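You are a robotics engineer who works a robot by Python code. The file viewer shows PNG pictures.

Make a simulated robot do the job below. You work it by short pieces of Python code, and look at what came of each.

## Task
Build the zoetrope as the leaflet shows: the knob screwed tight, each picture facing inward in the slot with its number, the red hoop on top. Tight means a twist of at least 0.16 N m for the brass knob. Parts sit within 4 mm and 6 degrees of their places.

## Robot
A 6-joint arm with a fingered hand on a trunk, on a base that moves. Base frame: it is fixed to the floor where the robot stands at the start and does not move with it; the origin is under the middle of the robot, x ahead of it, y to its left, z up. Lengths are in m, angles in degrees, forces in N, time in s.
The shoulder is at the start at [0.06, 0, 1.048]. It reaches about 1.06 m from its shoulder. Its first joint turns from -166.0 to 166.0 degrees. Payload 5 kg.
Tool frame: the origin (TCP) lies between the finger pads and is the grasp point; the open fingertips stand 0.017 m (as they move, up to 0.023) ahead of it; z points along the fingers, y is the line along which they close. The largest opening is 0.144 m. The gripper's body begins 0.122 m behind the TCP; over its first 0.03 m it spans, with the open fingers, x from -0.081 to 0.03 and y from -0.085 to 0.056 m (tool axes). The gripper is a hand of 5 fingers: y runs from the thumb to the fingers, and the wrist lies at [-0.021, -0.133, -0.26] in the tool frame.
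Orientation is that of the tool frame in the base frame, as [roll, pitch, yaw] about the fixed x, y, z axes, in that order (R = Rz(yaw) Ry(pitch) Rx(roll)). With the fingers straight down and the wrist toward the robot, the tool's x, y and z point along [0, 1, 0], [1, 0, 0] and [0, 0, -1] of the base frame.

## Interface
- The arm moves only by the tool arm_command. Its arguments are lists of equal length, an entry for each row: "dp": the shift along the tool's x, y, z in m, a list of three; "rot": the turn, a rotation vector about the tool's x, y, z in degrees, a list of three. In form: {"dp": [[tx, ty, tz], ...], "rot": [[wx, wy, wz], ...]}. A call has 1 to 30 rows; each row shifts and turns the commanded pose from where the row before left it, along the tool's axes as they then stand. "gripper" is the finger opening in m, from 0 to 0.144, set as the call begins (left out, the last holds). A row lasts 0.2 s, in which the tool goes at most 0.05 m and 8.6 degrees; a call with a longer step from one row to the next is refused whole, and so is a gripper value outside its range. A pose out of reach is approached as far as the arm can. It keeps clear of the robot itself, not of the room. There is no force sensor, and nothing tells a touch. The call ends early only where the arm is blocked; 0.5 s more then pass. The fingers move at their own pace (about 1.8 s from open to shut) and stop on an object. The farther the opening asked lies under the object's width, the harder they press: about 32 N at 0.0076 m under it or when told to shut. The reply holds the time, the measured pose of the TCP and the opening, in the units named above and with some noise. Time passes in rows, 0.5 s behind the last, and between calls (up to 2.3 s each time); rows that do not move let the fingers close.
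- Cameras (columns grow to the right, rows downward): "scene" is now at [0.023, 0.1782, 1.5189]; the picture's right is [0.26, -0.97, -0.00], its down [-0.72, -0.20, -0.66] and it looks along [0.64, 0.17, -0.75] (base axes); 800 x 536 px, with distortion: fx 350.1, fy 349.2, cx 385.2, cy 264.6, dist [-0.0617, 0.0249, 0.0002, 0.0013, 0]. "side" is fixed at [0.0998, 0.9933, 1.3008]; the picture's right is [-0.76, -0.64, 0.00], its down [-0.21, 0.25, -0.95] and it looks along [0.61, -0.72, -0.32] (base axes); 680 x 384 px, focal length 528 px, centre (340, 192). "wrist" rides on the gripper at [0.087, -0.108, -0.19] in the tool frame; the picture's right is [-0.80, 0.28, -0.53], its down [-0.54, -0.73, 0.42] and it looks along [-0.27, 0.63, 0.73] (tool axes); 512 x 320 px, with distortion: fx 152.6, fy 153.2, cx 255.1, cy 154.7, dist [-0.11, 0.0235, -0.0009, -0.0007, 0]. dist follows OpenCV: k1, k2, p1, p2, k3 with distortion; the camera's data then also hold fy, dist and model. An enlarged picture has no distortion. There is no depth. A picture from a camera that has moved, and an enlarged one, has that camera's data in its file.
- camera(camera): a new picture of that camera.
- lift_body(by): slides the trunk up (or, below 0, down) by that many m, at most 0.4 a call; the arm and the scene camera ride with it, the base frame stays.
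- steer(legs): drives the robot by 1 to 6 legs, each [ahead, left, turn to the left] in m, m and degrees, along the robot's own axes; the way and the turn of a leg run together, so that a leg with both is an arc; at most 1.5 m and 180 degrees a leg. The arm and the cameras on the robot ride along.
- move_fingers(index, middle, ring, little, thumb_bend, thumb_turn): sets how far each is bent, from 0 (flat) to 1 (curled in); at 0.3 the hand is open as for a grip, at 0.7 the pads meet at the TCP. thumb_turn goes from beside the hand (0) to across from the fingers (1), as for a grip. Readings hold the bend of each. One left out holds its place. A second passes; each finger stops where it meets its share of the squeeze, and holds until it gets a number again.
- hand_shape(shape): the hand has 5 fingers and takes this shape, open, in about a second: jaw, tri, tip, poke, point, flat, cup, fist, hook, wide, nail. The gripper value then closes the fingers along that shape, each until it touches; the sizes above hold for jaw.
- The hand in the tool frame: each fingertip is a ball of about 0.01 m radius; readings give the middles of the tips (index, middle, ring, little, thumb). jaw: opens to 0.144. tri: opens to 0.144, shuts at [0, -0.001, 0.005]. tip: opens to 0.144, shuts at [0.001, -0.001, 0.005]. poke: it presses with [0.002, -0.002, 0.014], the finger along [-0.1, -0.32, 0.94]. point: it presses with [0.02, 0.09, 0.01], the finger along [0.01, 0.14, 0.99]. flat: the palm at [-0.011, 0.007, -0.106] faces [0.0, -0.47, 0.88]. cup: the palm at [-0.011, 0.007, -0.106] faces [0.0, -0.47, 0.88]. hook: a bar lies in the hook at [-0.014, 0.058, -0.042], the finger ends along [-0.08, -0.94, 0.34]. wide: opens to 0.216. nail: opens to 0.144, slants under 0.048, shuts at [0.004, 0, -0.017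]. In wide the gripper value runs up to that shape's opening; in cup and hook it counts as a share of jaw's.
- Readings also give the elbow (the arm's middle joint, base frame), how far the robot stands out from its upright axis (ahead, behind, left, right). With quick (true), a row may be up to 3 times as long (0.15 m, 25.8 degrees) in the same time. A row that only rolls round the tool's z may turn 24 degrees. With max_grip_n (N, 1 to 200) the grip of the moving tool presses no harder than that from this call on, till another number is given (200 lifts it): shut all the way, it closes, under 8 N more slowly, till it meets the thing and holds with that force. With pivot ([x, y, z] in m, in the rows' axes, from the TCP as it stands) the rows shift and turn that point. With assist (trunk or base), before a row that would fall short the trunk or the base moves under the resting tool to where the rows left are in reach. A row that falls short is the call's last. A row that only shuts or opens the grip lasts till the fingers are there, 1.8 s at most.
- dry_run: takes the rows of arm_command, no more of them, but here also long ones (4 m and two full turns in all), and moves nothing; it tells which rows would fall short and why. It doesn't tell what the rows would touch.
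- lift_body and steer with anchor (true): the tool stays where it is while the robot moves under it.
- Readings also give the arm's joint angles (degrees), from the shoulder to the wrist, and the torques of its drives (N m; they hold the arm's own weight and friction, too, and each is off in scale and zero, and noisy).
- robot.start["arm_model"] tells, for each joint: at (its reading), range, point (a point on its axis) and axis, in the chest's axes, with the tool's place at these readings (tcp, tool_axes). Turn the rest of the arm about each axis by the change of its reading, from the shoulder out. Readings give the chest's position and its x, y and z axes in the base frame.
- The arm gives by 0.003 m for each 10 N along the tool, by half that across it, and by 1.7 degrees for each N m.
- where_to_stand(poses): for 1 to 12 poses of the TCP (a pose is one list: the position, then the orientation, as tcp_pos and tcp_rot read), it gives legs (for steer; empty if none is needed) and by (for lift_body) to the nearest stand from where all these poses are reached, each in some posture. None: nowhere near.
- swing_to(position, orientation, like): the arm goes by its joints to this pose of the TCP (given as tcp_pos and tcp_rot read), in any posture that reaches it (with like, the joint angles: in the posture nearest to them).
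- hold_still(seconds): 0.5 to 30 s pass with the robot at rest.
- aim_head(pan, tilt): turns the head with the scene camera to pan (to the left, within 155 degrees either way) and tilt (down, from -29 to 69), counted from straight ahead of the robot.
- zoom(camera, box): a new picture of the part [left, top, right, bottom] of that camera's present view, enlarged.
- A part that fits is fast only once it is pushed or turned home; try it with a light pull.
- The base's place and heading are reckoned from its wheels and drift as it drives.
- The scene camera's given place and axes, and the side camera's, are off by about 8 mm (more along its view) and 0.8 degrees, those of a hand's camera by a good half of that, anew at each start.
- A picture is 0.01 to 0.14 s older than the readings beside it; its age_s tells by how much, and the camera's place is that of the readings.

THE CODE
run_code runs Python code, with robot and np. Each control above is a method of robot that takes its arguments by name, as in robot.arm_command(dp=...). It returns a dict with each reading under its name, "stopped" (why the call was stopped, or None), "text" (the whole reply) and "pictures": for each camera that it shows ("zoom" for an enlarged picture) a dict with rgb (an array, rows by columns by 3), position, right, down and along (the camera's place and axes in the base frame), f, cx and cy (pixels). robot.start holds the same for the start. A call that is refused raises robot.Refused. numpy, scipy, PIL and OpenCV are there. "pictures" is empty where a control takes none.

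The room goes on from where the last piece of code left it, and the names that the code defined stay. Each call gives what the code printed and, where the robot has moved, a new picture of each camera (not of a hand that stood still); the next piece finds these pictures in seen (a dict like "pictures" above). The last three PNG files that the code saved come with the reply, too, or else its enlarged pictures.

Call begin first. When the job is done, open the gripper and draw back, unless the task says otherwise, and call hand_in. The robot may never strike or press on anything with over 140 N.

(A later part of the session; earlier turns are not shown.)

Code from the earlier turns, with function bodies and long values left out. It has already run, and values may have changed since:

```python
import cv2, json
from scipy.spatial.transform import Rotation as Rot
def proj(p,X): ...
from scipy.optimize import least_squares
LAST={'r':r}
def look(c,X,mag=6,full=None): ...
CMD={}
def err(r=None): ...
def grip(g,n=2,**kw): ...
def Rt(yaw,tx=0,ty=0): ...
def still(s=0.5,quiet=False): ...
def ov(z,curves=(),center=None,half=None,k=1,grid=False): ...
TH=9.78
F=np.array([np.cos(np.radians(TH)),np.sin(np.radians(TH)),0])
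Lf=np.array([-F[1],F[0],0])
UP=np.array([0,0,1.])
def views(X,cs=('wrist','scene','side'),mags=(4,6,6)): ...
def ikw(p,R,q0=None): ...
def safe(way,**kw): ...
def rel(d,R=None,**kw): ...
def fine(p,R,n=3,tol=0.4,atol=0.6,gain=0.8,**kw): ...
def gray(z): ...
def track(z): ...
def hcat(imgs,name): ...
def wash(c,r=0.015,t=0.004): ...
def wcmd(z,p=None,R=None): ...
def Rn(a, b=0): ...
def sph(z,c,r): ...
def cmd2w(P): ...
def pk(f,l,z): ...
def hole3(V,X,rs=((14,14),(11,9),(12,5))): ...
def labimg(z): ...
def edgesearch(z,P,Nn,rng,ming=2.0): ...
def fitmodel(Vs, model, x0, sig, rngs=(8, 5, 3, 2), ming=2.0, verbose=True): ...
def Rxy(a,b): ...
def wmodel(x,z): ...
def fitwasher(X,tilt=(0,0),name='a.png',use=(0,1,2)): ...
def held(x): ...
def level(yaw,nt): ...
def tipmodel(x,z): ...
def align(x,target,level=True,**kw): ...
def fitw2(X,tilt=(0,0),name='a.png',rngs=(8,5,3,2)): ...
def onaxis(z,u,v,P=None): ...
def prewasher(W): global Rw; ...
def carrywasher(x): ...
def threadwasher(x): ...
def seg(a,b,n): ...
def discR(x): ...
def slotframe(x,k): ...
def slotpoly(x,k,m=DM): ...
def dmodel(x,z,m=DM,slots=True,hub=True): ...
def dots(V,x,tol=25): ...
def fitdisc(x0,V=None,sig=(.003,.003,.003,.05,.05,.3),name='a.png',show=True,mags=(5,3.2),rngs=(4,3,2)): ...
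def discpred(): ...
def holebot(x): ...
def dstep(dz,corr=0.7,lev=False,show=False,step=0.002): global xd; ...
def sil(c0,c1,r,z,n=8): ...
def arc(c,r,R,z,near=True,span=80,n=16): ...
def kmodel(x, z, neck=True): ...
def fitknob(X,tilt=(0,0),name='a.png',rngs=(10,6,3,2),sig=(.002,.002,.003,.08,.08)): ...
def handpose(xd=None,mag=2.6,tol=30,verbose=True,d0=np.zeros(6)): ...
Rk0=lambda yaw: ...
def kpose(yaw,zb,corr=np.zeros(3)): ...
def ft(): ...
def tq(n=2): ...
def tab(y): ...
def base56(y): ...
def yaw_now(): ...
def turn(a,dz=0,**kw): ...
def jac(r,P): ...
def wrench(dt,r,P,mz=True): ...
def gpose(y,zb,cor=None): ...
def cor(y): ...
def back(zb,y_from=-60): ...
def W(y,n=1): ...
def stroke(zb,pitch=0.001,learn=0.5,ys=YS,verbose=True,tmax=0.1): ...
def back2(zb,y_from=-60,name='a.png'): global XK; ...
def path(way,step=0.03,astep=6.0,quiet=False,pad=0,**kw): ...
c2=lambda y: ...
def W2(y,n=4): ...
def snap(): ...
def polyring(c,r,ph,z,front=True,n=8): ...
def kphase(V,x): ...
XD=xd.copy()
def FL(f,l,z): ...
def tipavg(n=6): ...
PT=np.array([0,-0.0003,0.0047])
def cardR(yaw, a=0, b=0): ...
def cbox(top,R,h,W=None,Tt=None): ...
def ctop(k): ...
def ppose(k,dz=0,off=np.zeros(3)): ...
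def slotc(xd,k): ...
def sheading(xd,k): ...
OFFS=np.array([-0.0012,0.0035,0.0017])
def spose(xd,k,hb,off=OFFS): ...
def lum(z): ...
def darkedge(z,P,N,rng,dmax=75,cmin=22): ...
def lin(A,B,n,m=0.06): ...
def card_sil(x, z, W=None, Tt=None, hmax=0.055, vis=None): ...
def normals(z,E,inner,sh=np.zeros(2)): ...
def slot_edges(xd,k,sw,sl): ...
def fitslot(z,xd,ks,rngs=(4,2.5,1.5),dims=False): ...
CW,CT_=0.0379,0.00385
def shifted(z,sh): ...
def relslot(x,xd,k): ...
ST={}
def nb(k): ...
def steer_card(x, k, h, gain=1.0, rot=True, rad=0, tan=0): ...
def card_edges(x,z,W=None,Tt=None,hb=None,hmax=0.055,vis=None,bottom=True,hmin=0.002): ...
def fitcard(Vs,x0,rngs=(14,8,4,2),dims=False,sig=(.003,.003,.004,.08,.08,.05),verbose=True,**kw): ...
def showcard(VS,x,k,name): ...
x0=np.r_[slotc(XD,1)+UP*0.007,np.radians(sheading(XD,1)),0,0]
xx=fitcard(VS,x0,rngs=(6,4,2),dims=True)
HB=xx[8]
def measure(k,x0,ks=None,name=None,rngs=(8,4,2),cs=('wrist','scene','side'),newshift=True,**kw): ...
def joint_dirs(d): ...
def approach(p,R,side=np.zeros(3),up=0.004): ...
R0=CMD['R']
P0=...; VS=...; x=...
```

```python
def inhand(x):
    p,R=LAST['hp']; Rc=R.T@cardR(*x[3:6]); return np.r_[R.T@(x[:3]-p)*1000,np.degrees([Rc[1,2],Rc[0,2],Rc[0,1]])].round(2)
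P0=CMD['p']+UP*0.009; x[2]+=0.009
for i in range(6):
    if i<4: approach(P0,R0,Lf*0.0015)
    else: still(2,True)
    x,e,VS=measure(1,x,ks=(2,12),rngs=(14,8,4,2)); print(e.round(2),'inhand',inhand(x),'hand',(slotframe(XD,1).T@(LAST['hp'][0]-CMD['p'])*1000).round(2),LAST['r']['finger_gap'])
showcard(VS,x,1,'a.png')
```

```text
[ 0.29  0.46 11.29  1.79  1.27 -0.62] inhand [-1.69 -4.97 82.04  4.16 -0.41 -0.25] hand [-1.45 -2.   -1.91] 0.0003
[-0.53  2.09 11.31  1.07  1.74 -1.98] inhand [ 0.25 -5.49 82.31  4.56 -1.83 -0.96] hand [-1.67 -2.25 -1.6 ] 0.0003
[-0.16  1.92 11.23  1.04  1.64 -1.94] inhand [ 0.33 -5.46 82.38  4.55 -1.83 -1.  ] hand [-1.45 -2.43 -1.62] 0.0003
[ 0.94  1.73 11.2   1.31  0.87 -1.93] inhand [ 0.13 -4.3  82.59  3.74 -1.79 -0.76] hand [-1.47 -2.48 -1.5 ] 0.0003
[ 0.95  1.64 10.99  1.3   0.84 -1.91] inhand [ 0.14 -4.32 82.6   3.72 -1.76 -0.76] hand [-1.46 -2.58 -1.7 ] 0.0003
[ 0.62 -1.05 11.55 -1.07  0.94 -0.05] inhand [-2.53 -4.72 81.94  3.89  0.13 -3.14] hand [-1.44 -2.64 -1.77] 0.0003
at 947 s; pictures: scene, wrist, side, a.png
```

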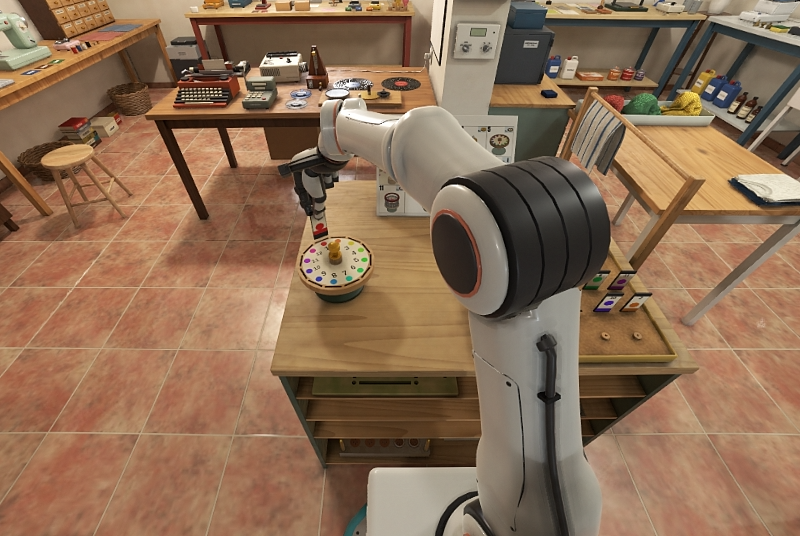

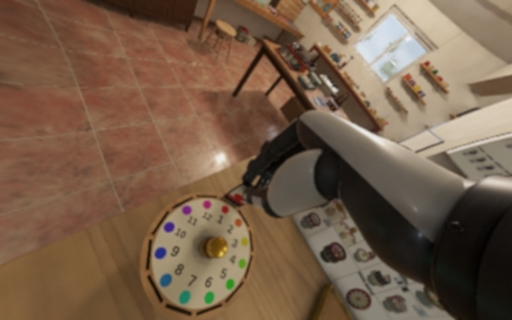

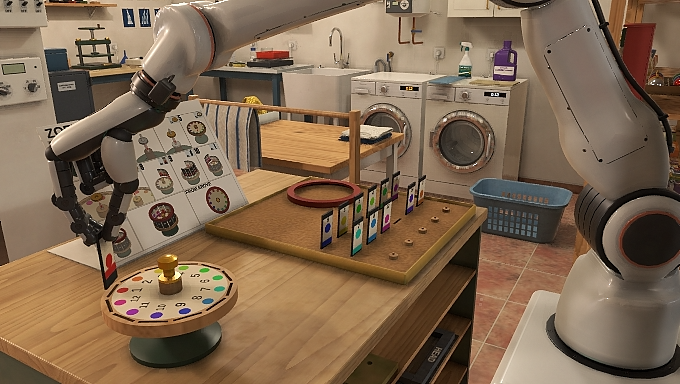

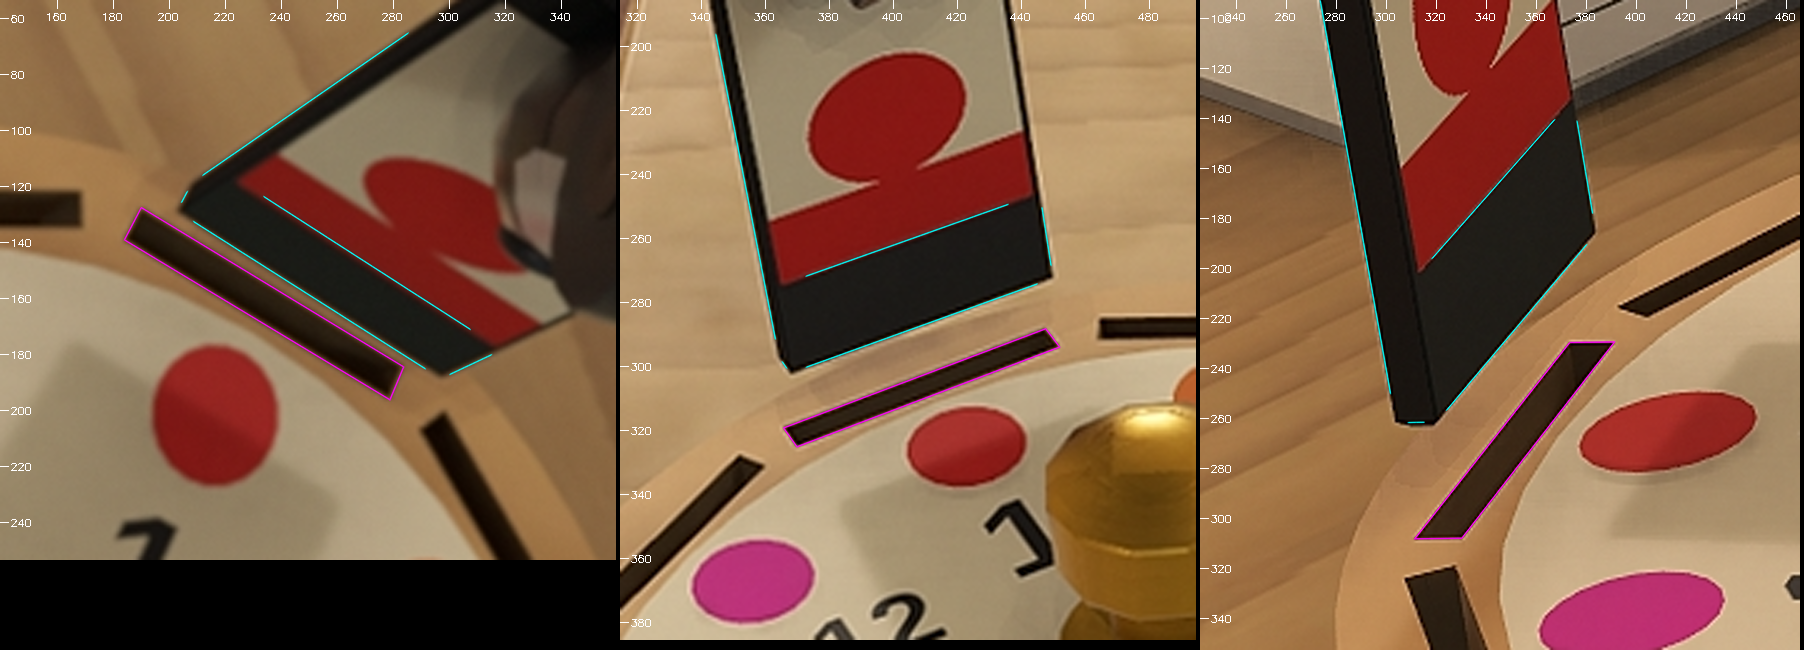

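```python
ims=[];es=[]
Xf=CMD['p']+CMD['R']@PT
for i in range(8):
    still(0.5,True)
    x,e,VS=measure(1,x,ks=(2,12),rngs=(14,8,4,2)); print(LAST['r']['time'],inhand(x),LAST['r']['finger_gap'],LAST['r']['bend'])
    z=look('side',Xf,6); ims.append(ov(z,(),Xf,(150,130),1.5)); es.append(inhand(x))
es=np.array(es); d=np.linalg.norm(np.diff(es,axis=0),axis=1); j=int(np.argmax(d)); print(j,d.round(2))
a,b=ims[j].astype(float),ims[j+1].astype(float)
dif=np.clip(128+(b-a)*2,0,255).astype('uint8')
hcat([cv2.resize(np.clip(i*1.0,0,255).astype('uint8'),None,fx=1.35,fy=1.35) for i in (a*1.6,b*1.6,dif)],'a.png')
```

```text
947.6 [-2.56 -4.73 81.89  3.85  0.16 -3.17] 0.0003 [0.69, 0.7, 1.0, 1.0, 0.7, 1.0]
948.1 [-2.57 -4.73 81.9   3.84  0.17 -3.18] 0.0003 [0.69, 0.7, 1.0, 1.0, 0.7, 1.0]
948.6 [-2.57 -4.73 81.93  3.86  0.16 -3.18] 0.0003 [0.69, 0.7, 1.0, 1.0, 0.7, 1.0]
949.1 [-2.25 -5.11 82.25  4.23 -0.11 -2.22] 0.0003 [0.69, 0.7, 1.0, 1.0, 0.7, 1.0]
949.7 [-2.12 -5.08 82.4   4.28 -0.22 -1.87] 0.0003 [0.69, 0.7, 1.0, 1.0, 0.7, 1.0]
950.2 [-2.13 -5.1  82.44  4.31 -0.23 -1.86] 0.0003 [0.69, 0.7, 1.0, 1.0, 0.7, 1.0]
950.7 [-2.13 -5.08 82.42  4.27 -0.21 -1.87] 0.0003 [0.69, 0.7, 1.0, 1.0, 0.7, 1.0]
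951.2 [-2.13 -5.09 82.41  4.29 -0.22 -1.86] 0.0003 [0.69, 0.7, 1.0, 1.0, 0.7, 1.0]
2 [0.02 0.04 1.22 0.42 0.06 0.05 0.03]
at 951 s; pictures: scene, wrist, side, a.png
```

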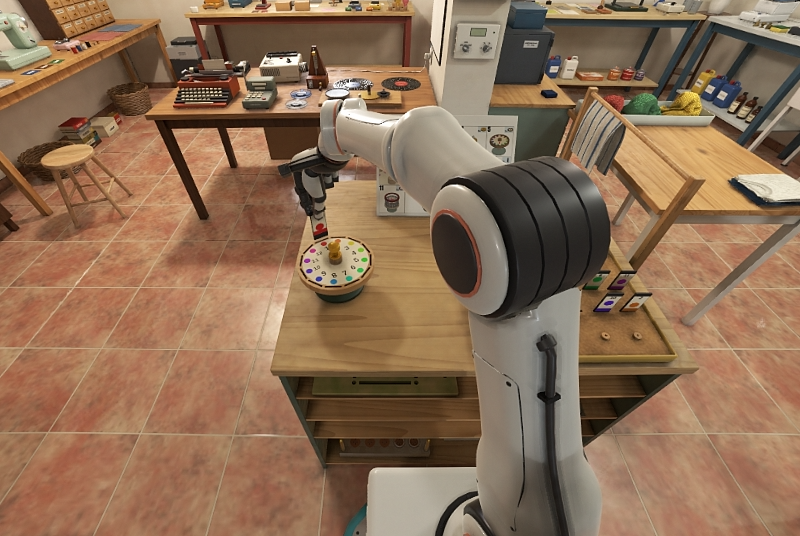

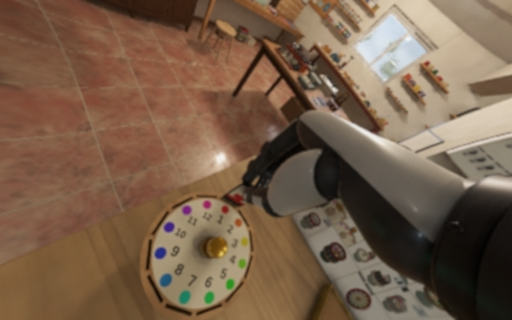

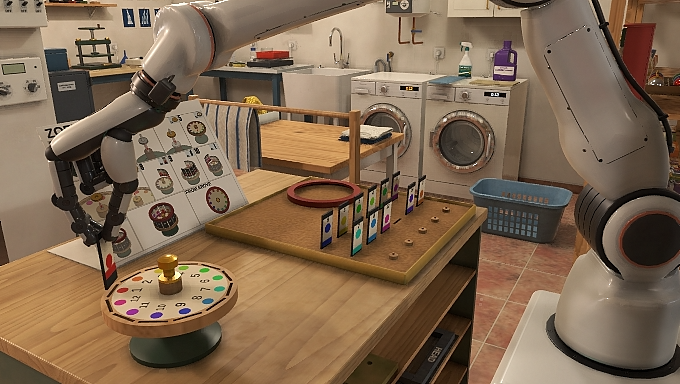

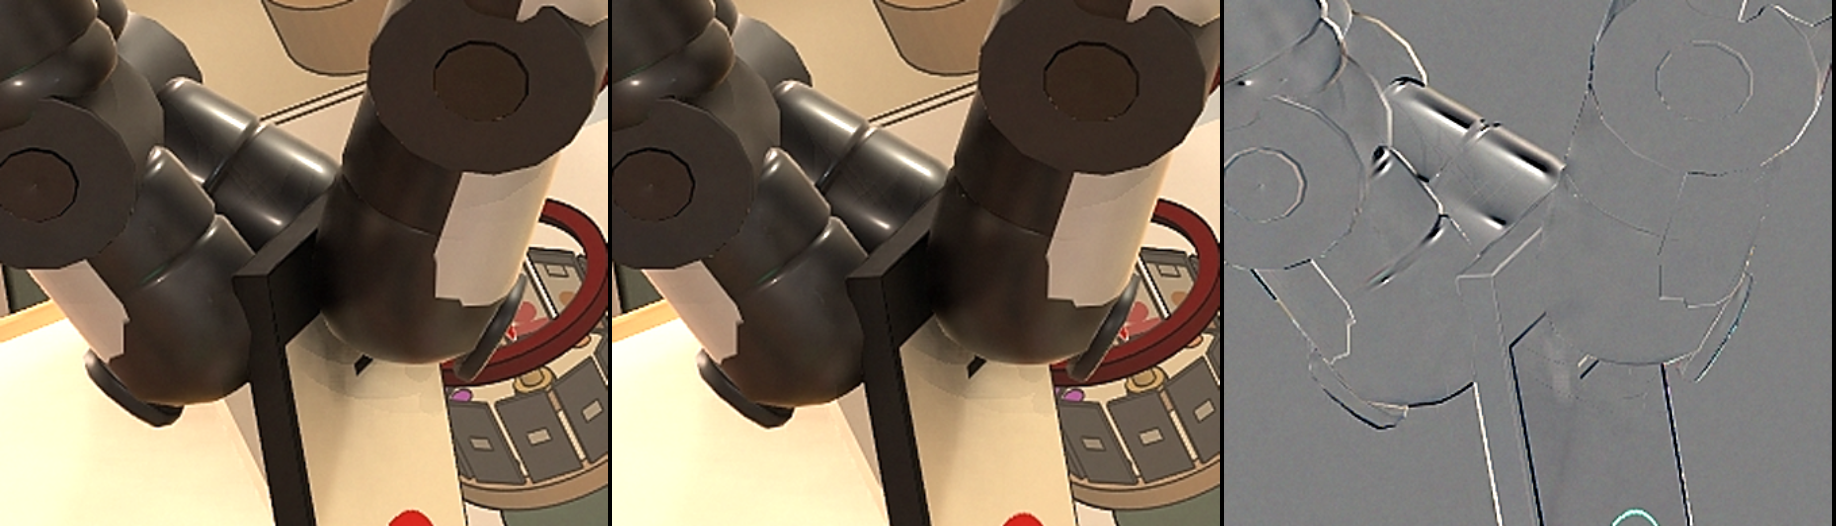

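```python
r=rel([0,0,0.0001],pad=2,max_grip_n=3)
for i in range(12):
    still(1,True)
    x,e,VS=measure(1,x,ks=(2,12),rngs=(14,8,4,2),newshift=False); print(LAST['r']['time'],inhand(x),LAST['r']['finger_gap'],LAST['r']['bend'])
showcard(VS,x,1,'a.png')
```

```text
953.2 [-1.6  -4.35 82.35  3.64 -0.78 -0.89] 0.0003 [0.7, 0.7, 0.99, 1.0, 0.7, 1.0]
954.2 [-1.61 -4.35 82.33  3.61 -0.77 -0.89] 0.0003 [0.7, 0.7, 0.99, 1.0, 0.7, 1.0]
955.2 [-1.61 -4.34 82.36  3.61 -0.77 -0.9 ] 0.0003 [0.7, 0.7, 0.99, 1.0, 0.7, 1.0]
956.2 [-1.61 -4.35 82.39  3.65 -0.78 -0.89] 0.0003 [0.7, 0.7, 0.99, 1.0, 0.7, 1.0]
957.2 [-1.56 -4.51 82.38  3.79 -0.78 -0.96] 0.0003 [0.7, 0.7, 0.99, 1.0, 0.69, 1.0]
958.2 [-1.4  -6.18 81.9   4.9  -0.83 -1.11] 0.0001 [0.7, 0.7, 0.99, 1.0, 0.69, 1.0]
959.2 [-1.4  -6.18 81.83  4.88 -0.82 -1.1 ] 0.0001 [0.7, 0.7, 0.99, 1.0, 0.69, 1.0]
960.2 [-1.4  -6.18 81.9   4.92 -0.83 -1.09] 0.0001 [0.7, 0.7, 0.99, 1.0, 0.69, 1.0]
961.2 [-1.41 -6.18 81.85  4.88 -0.81 -1.11] 0.0001 [0.7, 0.7, 0.99, 1.0, 0.69, 1.0]
962.2 [-1.39 -6.18 81.88  4.91 -0.82 -1.1 ] 0.0001 [0.7, 0.7, 0.99, 1.0, 0.69, 1.0]
963.2 [-3.44 -4.39 81.84  3.26  0.65 -1.78] 0.0004 [0.7, 0.7, 0.99, 1.0, 0.69, 1.0]
964.2 [-3.44 -4.37 81.9   3.25  0.65 -1.78] 0.0004 [0.7, 0.7, 0.99, 1.0, 0.69, 1.0]
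at 964 s; pictures: scene, wrist, side, a.png
```

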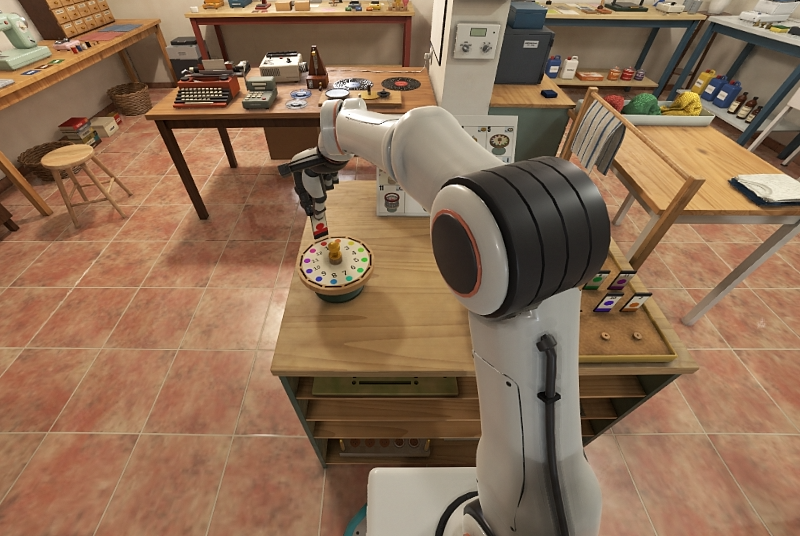

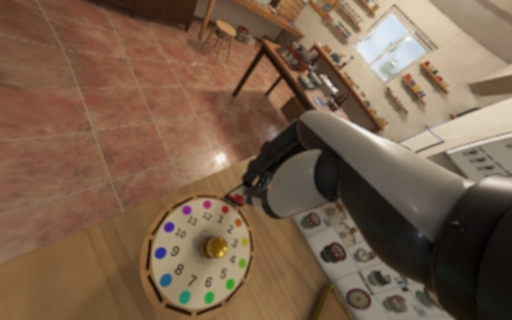

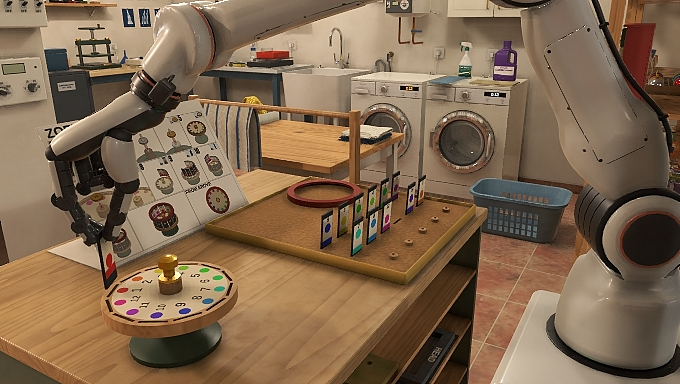

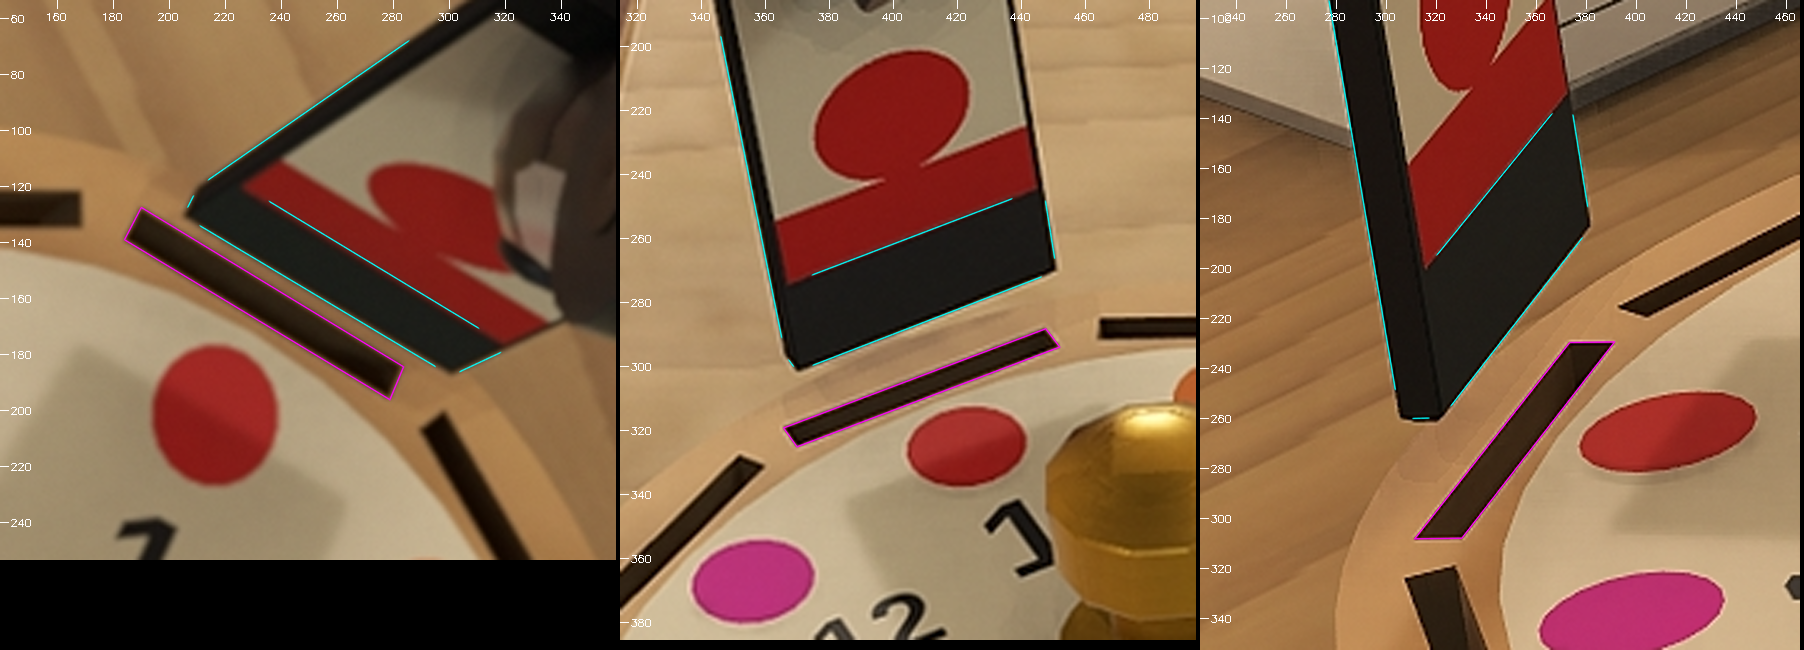

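```python
def plan_card(x,k,h,rot=True,gain=1.0):
    Rs=slotframe(XD,k); tgt=slotc(XD,k)+Rs@np.array([0,0,h])
    Rw=np.stack([Rs[:,1],Rs[:,0],Rs[:,2]],1); Rc=cardR(*x[3:6])
    dR=Rw@Rc.T if rot else np.eye(3)
    d=tgt-x[:3]; d[:2]*=gain; nb_=x[:3]+d
    xn=x.copy(); xn[:3]=nb_
    if rot: xn[3]=np.radians(sheading(XD,k)); xn[4:6]=0
    return nb_+dR@(CMD['p']-x[:3]),dR@CMD['R'],xn
def hover(x,k,h=0.001,rot=True):
    p,R,xn=plan_card(x,k,h,rot)
    path([(p+UP*0.004+Lf*0.0012,R),(p+UP*0.002,R),(p,R)],step=0.006,astep=3,quiet=True); return xn
MK=dict(newshift=False,rngs=(12,7,4,2))
for it in range(10):
    rot=abs(e[3])>0.4 or abs(e[4])>1.0 or abs(e[5])>0.7
    xn=hover(x,1,0.0012,rot); x,e,VS=measure(1,xn,ks=(2,12),**MK); print(it,LAST['r']['time'],rot,e.round(2),LAST['fit'])
    if abs(e[0])+abs(e[3])*0.33<0.45 and abs(e[1])<0.35:
        d=e[2]/1000+0.0015; rel([0,0,-d],step=0.001); x[2]-=d*0.7
        x,e,VS=measure(1,x,ks=(2,12),hmin=0.005,**MK); print('  dip',e.round(2),LAST['fit'])
        if e[2]<-0.8: break
        rel([0,0,0.003]); x[2]+=0.0015; x,e,VS=measure(1,x,ks=(2,12),**MK); print('  up',e.round(2))
showcard(VS,x,1,'a.png')
```

```text
0 965.2 False [0.08 0.29 1.46 0.31 0.26 0.47] ([66, 66, 66], 0.09, 0.89)
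  dip [-0.25  1.99 -2.16  1.03  0.53 -0.97] ([24, 66, 66], 0.08, 0.9)
at 966 s; pictures: scene, wrist, side, a.png
```

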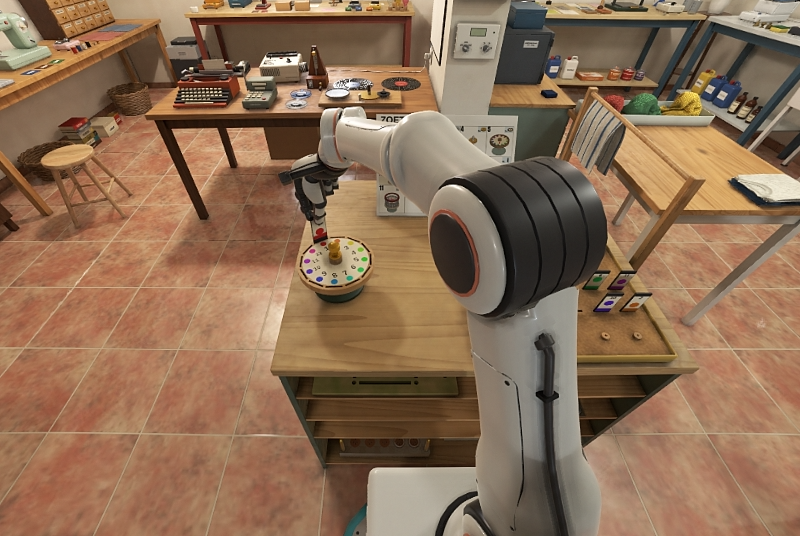

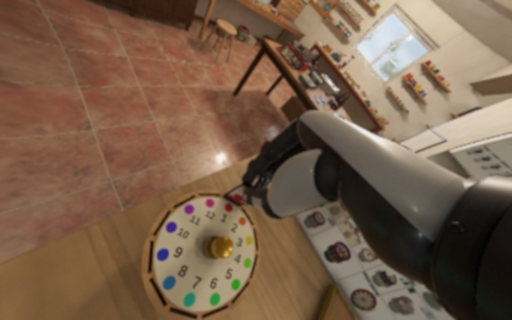

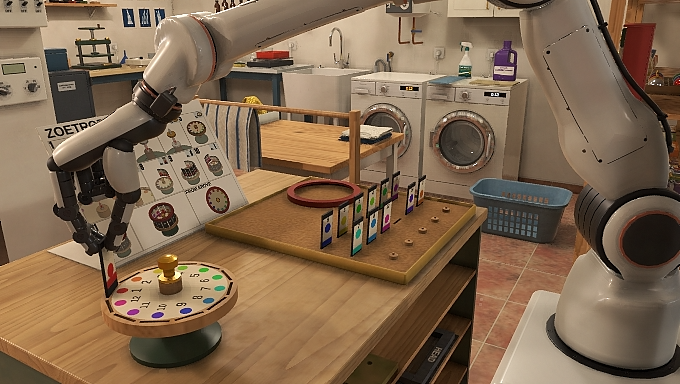

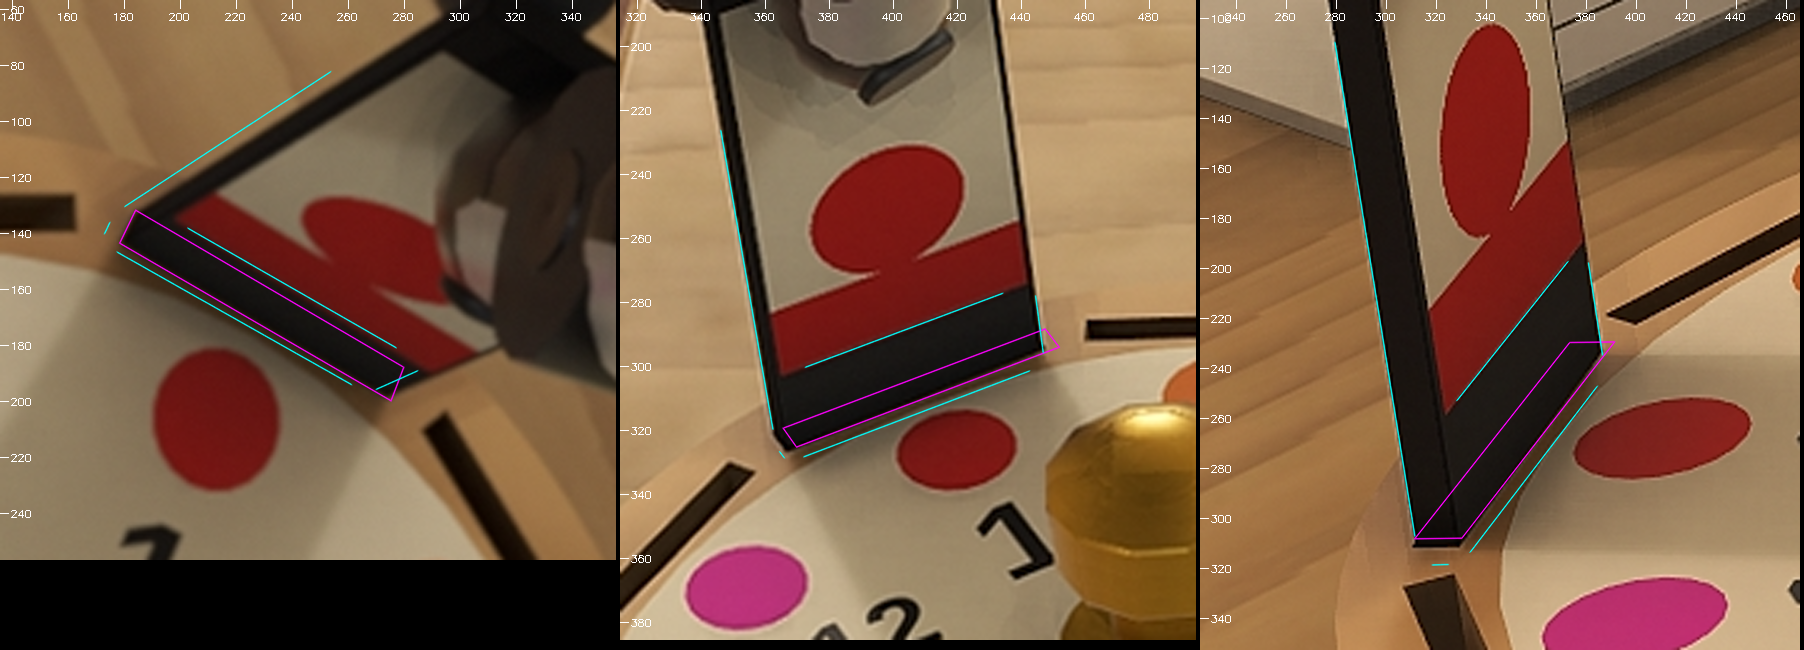

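```python
def upd_disc(V=None):
    global XD
    import io,contextlib
    with contextlib.redirect_stdout(io.StringIO()):
        xd,_=fitdisc(XD,V=V,mags=(4.5,2.8),show=False,sig=(.002,.002,.0002,.002,.002,.3))
    XD=xd; return xd
t0=tq(2)
for i in range(7):
    rel([0,0,-0.002],step=0.002); x[2]-=0.002
    w=wrench(tq(1)-t0,LAST['r'],CMD['p'],False)
    upd_disc()
    x,e,VS=measure(1,x,ks=(2,12),hmin=max(0.005,-(x[2]-XD[2])+0.003),**MK); print(e.round(2),'F',w.round(1),'disc',np.degrees(XD[5]).round(2),inhand(x)[:3])
    if w[2]<-2.5: break
showcard(VS,x,1,'a.png')
```

```text
[-0.21  0.26 -3.9  -0.3   0.52 -1.23] F [ 0.2  0.  -0.2] disc 43.21 [-1.24 -4.71 82.22]
[-0.2  -0.19 -6.16 -1.06  0.45 -0.79] F [-0.  -0.2  0.2] disc 43.23 [-1.72 -4.77 82.13]
[-0.11 -0.26 -7.99 -1.31  0.34  0.  ] F [ 0.1 -0.2 -0.2] disc 42.73 [-2.64 -4.65 82.47]
[ -0.32   0.27 -10.56  -0.85   0.45  -0.69] F [-0.3 -0.3 -0.1] disc 42.96 [-1.55 -4.94 82.62]
[ -0.15   0.24 -12.8   -0.56   0.53  -0.75] F [-0.   0.  -0.4] disc 42.93 [-1.65 -4.87 82.71]
[ -0.17   0.23 -13.3    0.13  -0.05  -0.26] F [ 0.1 -0.1 -1.1] disc 42.58 [-2.32 -5.11 83.08]
[ 1.000e-02 -3.300e-01 -1.319e+01  4.100e-01 -1.400e-01  6.000e-02] F [-0.2 -0.3 -0.5] disc 42.48 [-3.09 -5.29 80.88]
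at 975 s; pictures: scene, wrist, side, a.png
```

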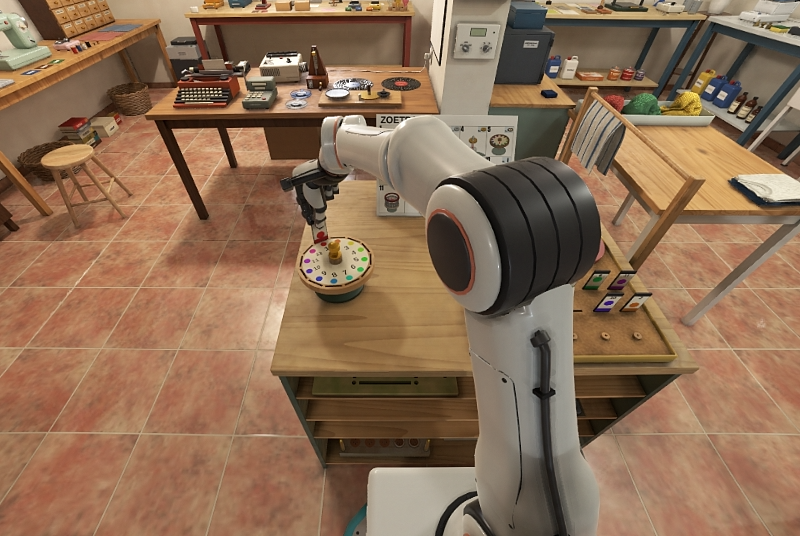

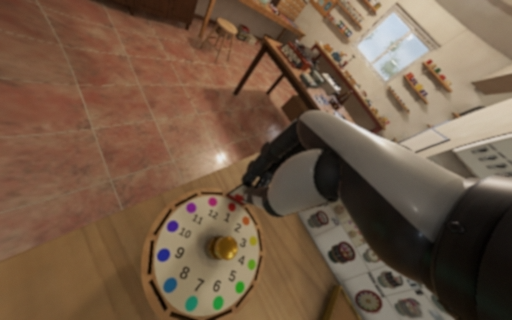

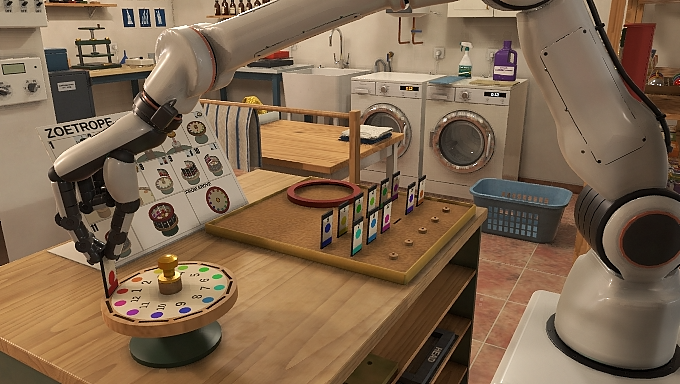

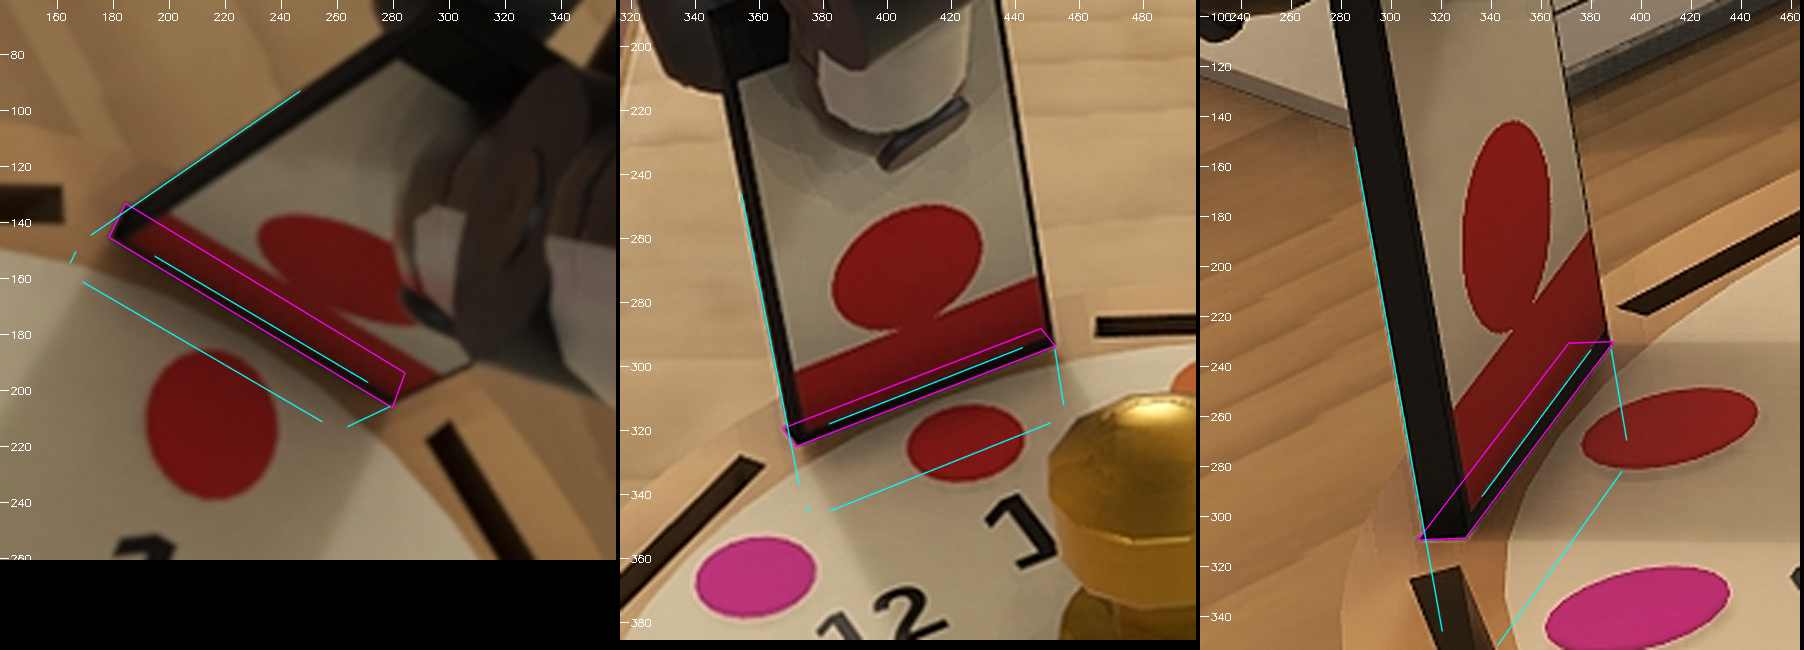

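```python
rel([0,0,0.0001],pad=2,max_grip_n=12)
def chk(tag):
    global x,e,VS
    w=wrench(tq(1)-t0,LAST['r'],CMD['p'],False); upd_disc()
    x,e,VS=measure(1,x,ks=(2,12),hmin=0.016,**MK); print(tag,e.round(2),'F',w.round(1),'disc',np.degrees(XD[5]).round(2),inhand(x)[:3])
    return w
np.set_printoptions(suppress=True,linewidth=170)
chk('grip12')
for i in range(3):
    rel([0,0,-0.001],step=0.001); w=chk('push')
    if w[2]<-5: break
rel([0,0,0.002],max_grip_n=4); chk('ease')
rel([0,0,0.003],step=0.001); x[2]+=0.002; chk('pull')
rel([0,0,-0.004],step=0.001); x[2]=XD[2]-0.013; chk('down')
showcard(VS,x,1,'a.png')
```

```text
grip12 [ -0.23   0.18 -12.54  -0.94   1.31  -0.  ] F [ 0.1  0.  -0.3] disc 42.22 [-2.77 -5.34 78.77]
push [ -0.18   0.28 -13.12  -0.54   0.95  -0.04] F [-0.1 -0.1 -0.5] disc 42.28 [-2.79 -5.01 79.01]
push [ -0.08   0.22 -13.39  -0.14   0.09  -0.1 ] F [-0.3 -0.3 -1. ] disc 42.53 [-2.55 -5.05 79.27]
push [ -0.15   0.19 -13.2   -0.32  -0.03   0.02] F [-0.5 -0.5 -2.2] disc 42.53 [-2.58 -5.18 78.93]
ease [ -0.12   0.14 -13.02   0.3    0.3    0.09] F [-0.  -0.3 -0.6] disc 42.22 [-3.1  -5.4  79.51]
pull [ -0.3   -0.27 -10.85  -0.53   1.03   0.18] F [-0.  -0.3 -0.1] disc 42.38 [-3.05 -5.18 79.38]
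down [ -0.11  -0.2  -13.34  -0.07  -0.29  -0.02] F [ 0.1  0.2 -1.1] disc 42.75 [-3.05 -4.6  79.91]
at 984 s; pictures: scene, wrist, side, a.png
```

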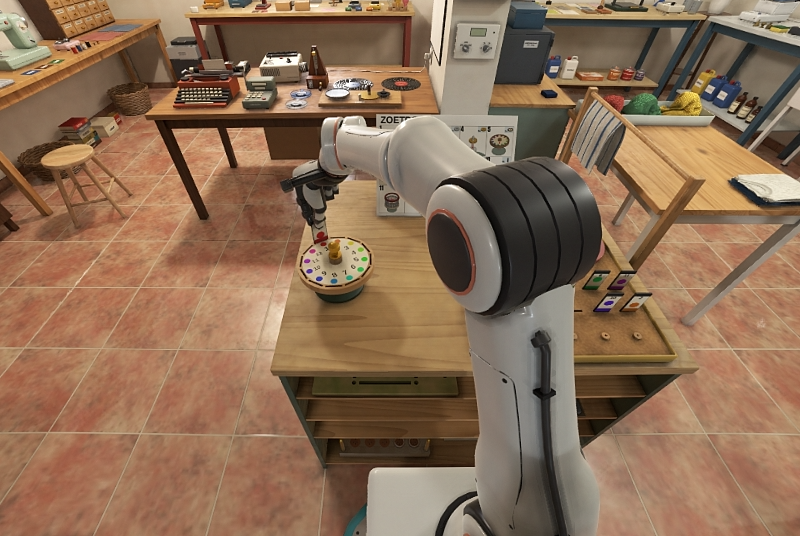

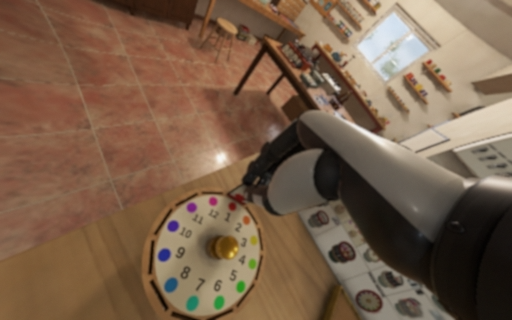

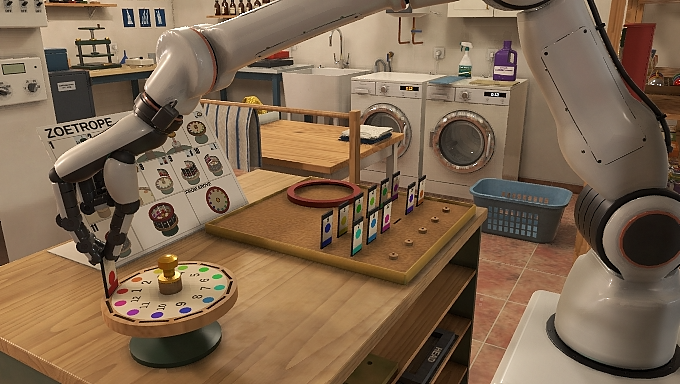

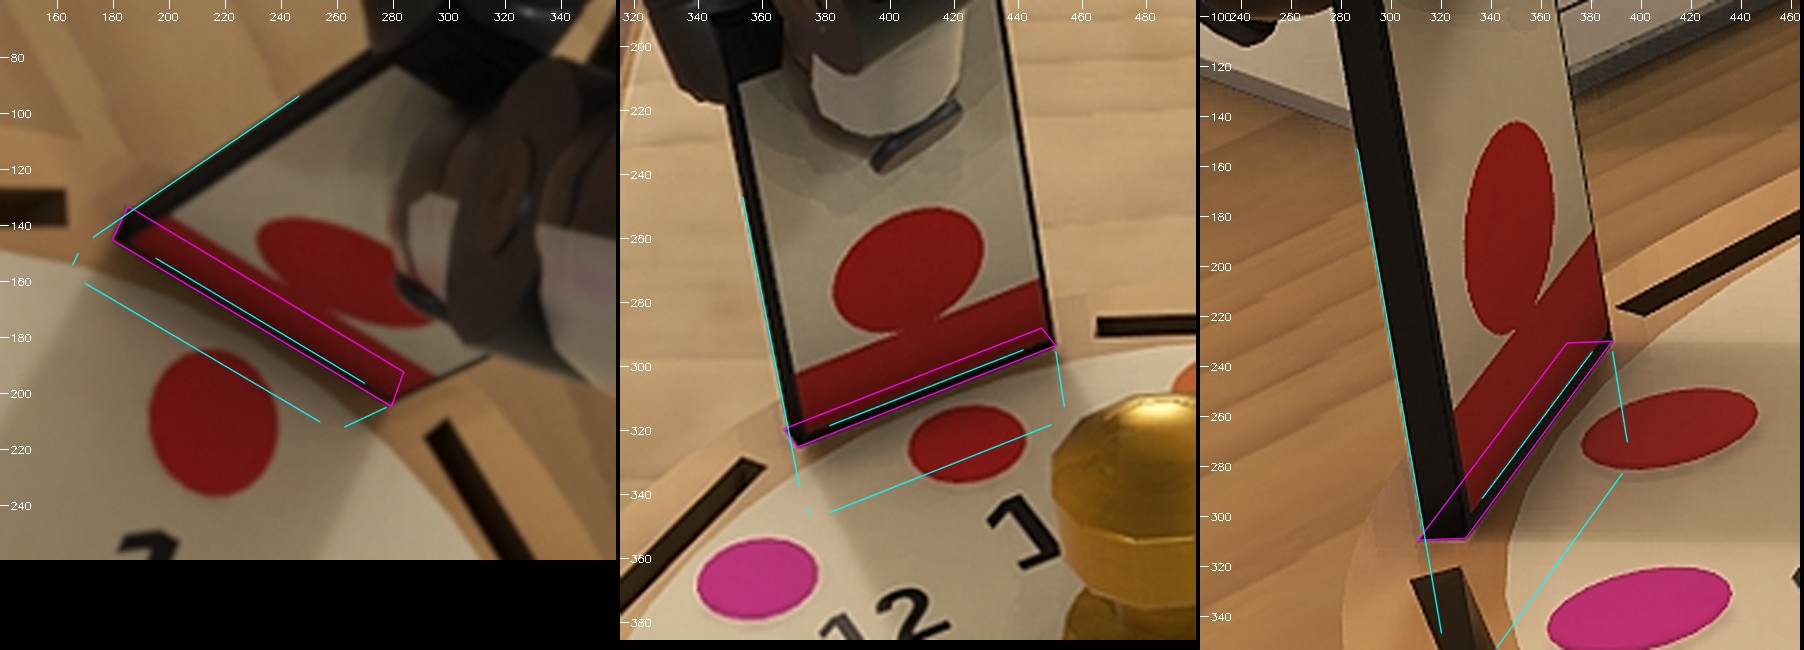

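```python
STN=62.0
def drag(a,rate=3.0):
    global XD
    n=max(2,int(np.ceil(abs(a)/rate*1.4))); s=np.linspace(0,1,n+1)[1:]; s=0.5*(1-np.cos(np.pi*s))*0.7+0.3*s
    y=yaw_now(); c=np.r_[XD[:2],0]; way=[]; p0=CMD['p']-OFFS
    for u in s:
        Rz=Rot.from_euler('z',a*u,degrees=True).as_matrix(); way.append((c+Rz@(p0-c)+OFFS,Rz@CMD['R']))
    safe(way,astep=8,quiet=True,pad=1); XD=XD.copy(); XD[5]+=np.radians(a)
rel([0,0,0.001])
a=STN+30-sheading(XD,1); drag(a); upd_disc(); print('disc',np.degrees(XD[5]).round(2),(XD[:3]*1000).round(2))
grip(0.026,n=2)
rel([0,0,0.035],step=0.01,pad=1); upd_disc(); print('disc',np.degrees(XD[5]).round(2),(XD[:3]*1000).round(2))
V=views(XD[:3]+UP*0.03,cs=('scene','side'),mags=(4.5,2.5)); hcat([ov(z,[]) for z in V],'a.png')
```

```text
disc 91.05 [724.45 640.74 926.2 ]
grip 0.0262 [0.0118, 0.0228, 0.0052] [0.0, -0.0242, 0.0041] [0.63, 0.63, 0.95, 0.96, 0.63, 1.0] err [ 2.2 -1.   0.6] [-0.3 -0.1 -0.2]
disc 91.16 [724.5  640.3  926.03]
at 992 s; pictures: scene, wrist, side, a.png
```

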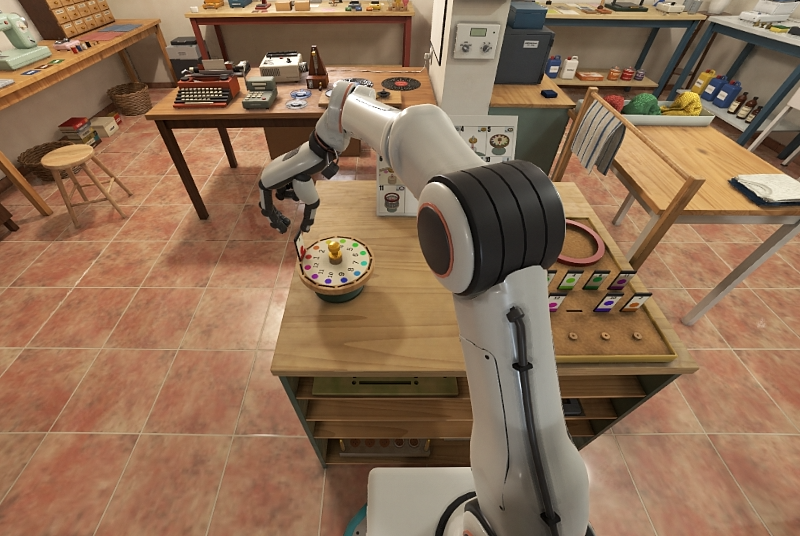

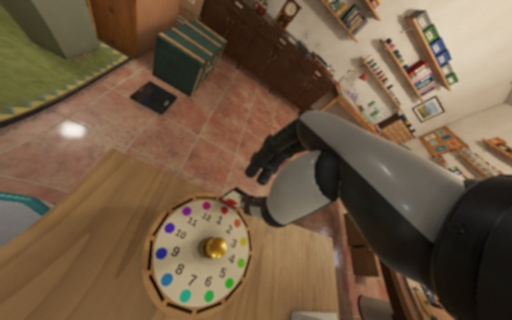

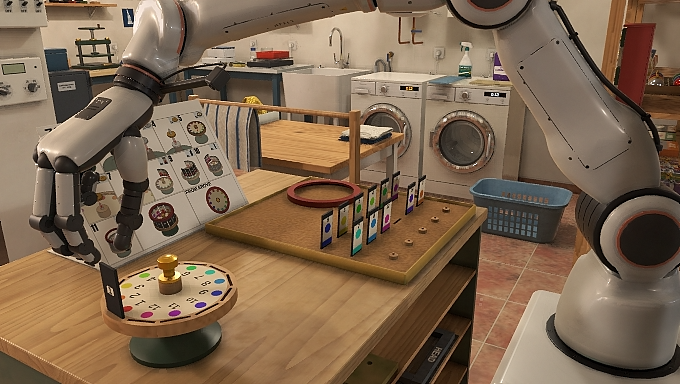

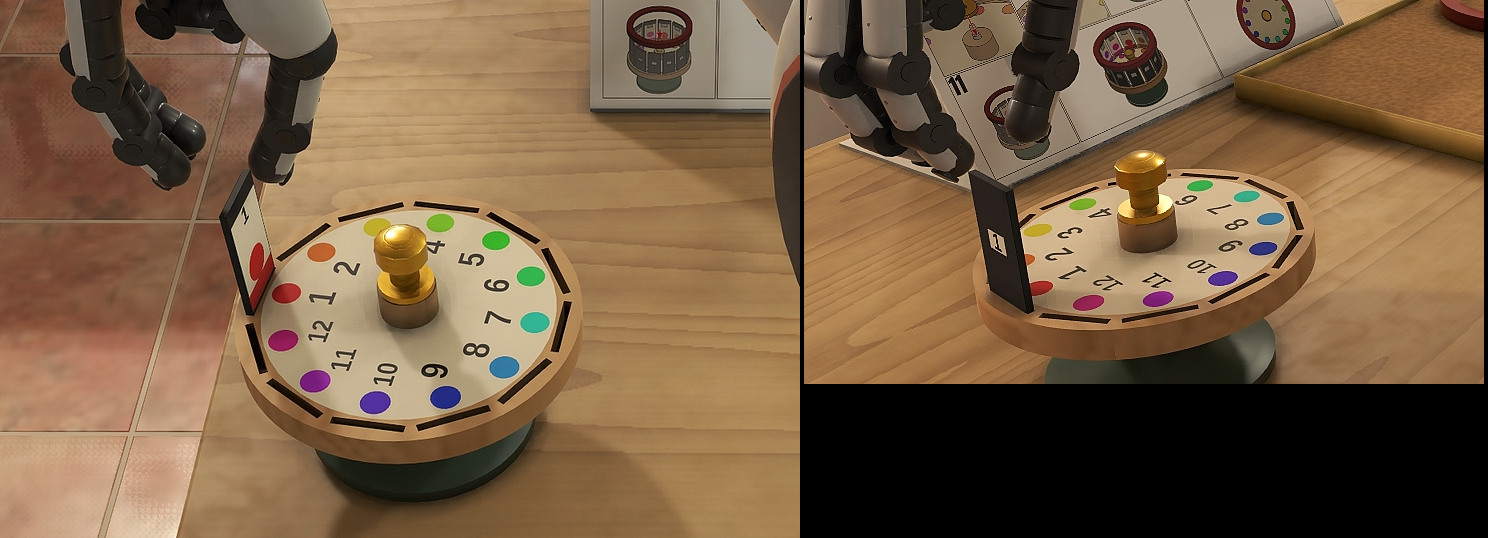

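```python
CH=0.084; CB=np.array([0,-0.0049,0.0800]); RP=Rt(TH,-3.5)
def spose(xd,k,hb,off=OFFS):
    R=Rt(sheading(xd,k),-3.5); return (slotc(xd,k)+UP*hb-R@CB+off,R)
ZTR=1.11
def pick(k,force=3):
    off=np.array([-0.001,0.001,-0.0005])
    ph,_=ppose(k,0.028,off)
    safe([(np.r_[CMD['p'][:2],max(CMD['p'][2],1.06)],CMD['R']),(np.r_[ph[:2],1.04],RP),(ph+UP*0.006,RP)],step=0.04,astep=7,quiet=True,gripper=0.026)
    E=[]
    for i in range(3):
        rel([0,0,-0.002],pad=0); E.append(err()[0])
    E=np.mean(E,0)/1000; off2=np.array([0.00105,-0.0016,0.0008])-E
    print('card',k,'read err',(E*1000).round(1),'off',(off2*1000).round(1))
    path([ppose(k,0.02,off2),ppose(k,0,off2)],step=0.01,quiet=True,pad=1)
    r=robot.arm_command(dp=[[0,0,0]]*3,rot=[[0,0,0]]*3,gripper=0.0,max_grip_n=force); LAST['r']=r
    f=np.array(r['fingertips']); print(' gap',r['finger_gap'],'tips y',(f[[0,1,4],1]*1000).round(1))
    path([ppose(k,0.015,off2)],step=0.003,quiet=True)
def carry(k):
    p1,R1=spose(XD,k,0.012)
    safe([(CMD['p']+UP*0.02,CMD['R']),(np.r_[CMD['p'][:2],ZTR-0.02],CMD['R']),(np.r_[p1[:2],ZTR],R1),(p1+UP*0.02,R1),(p1+UP*0.005,R1),(p1,R1)],step=0.035,astep=7,quiet=True,pad=1)
    return np.r_[slotc(XD,k)+UP*0.012,np.radians(sheading(XD,k)),0,0]
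pick(2); x0=carry(2)
upd_disc()
x,e,VS=measure(2,x0,ks=(2,3),name='a.png',rngs=(14,10,6,4,2),bottom=True); print(e.round(2),LAST['fit'],inhand(x),ST)
```

```text
card 2 read err [ 3.3 -2.1  1.7] off [-2.3  0.5 -0.9]
 gap 0.0 tips y [  8.9  10.4 -12.1]
[ 2.02  1.74 10.52  6.39 -0.8  -2.45] ([99, 99, 52], 0.11, 0.88) [ 1.3  -2.6  81.09  2.75 -2.72  6.51] {'wrist': array([0.48023639, 0.43235338]), 'scene': array([0.77990966, 0.71846886]), 'side': array([-0.23170845,  2.21475845])}
at 1012 s; pictures: scene, wrist, side, a.png
```

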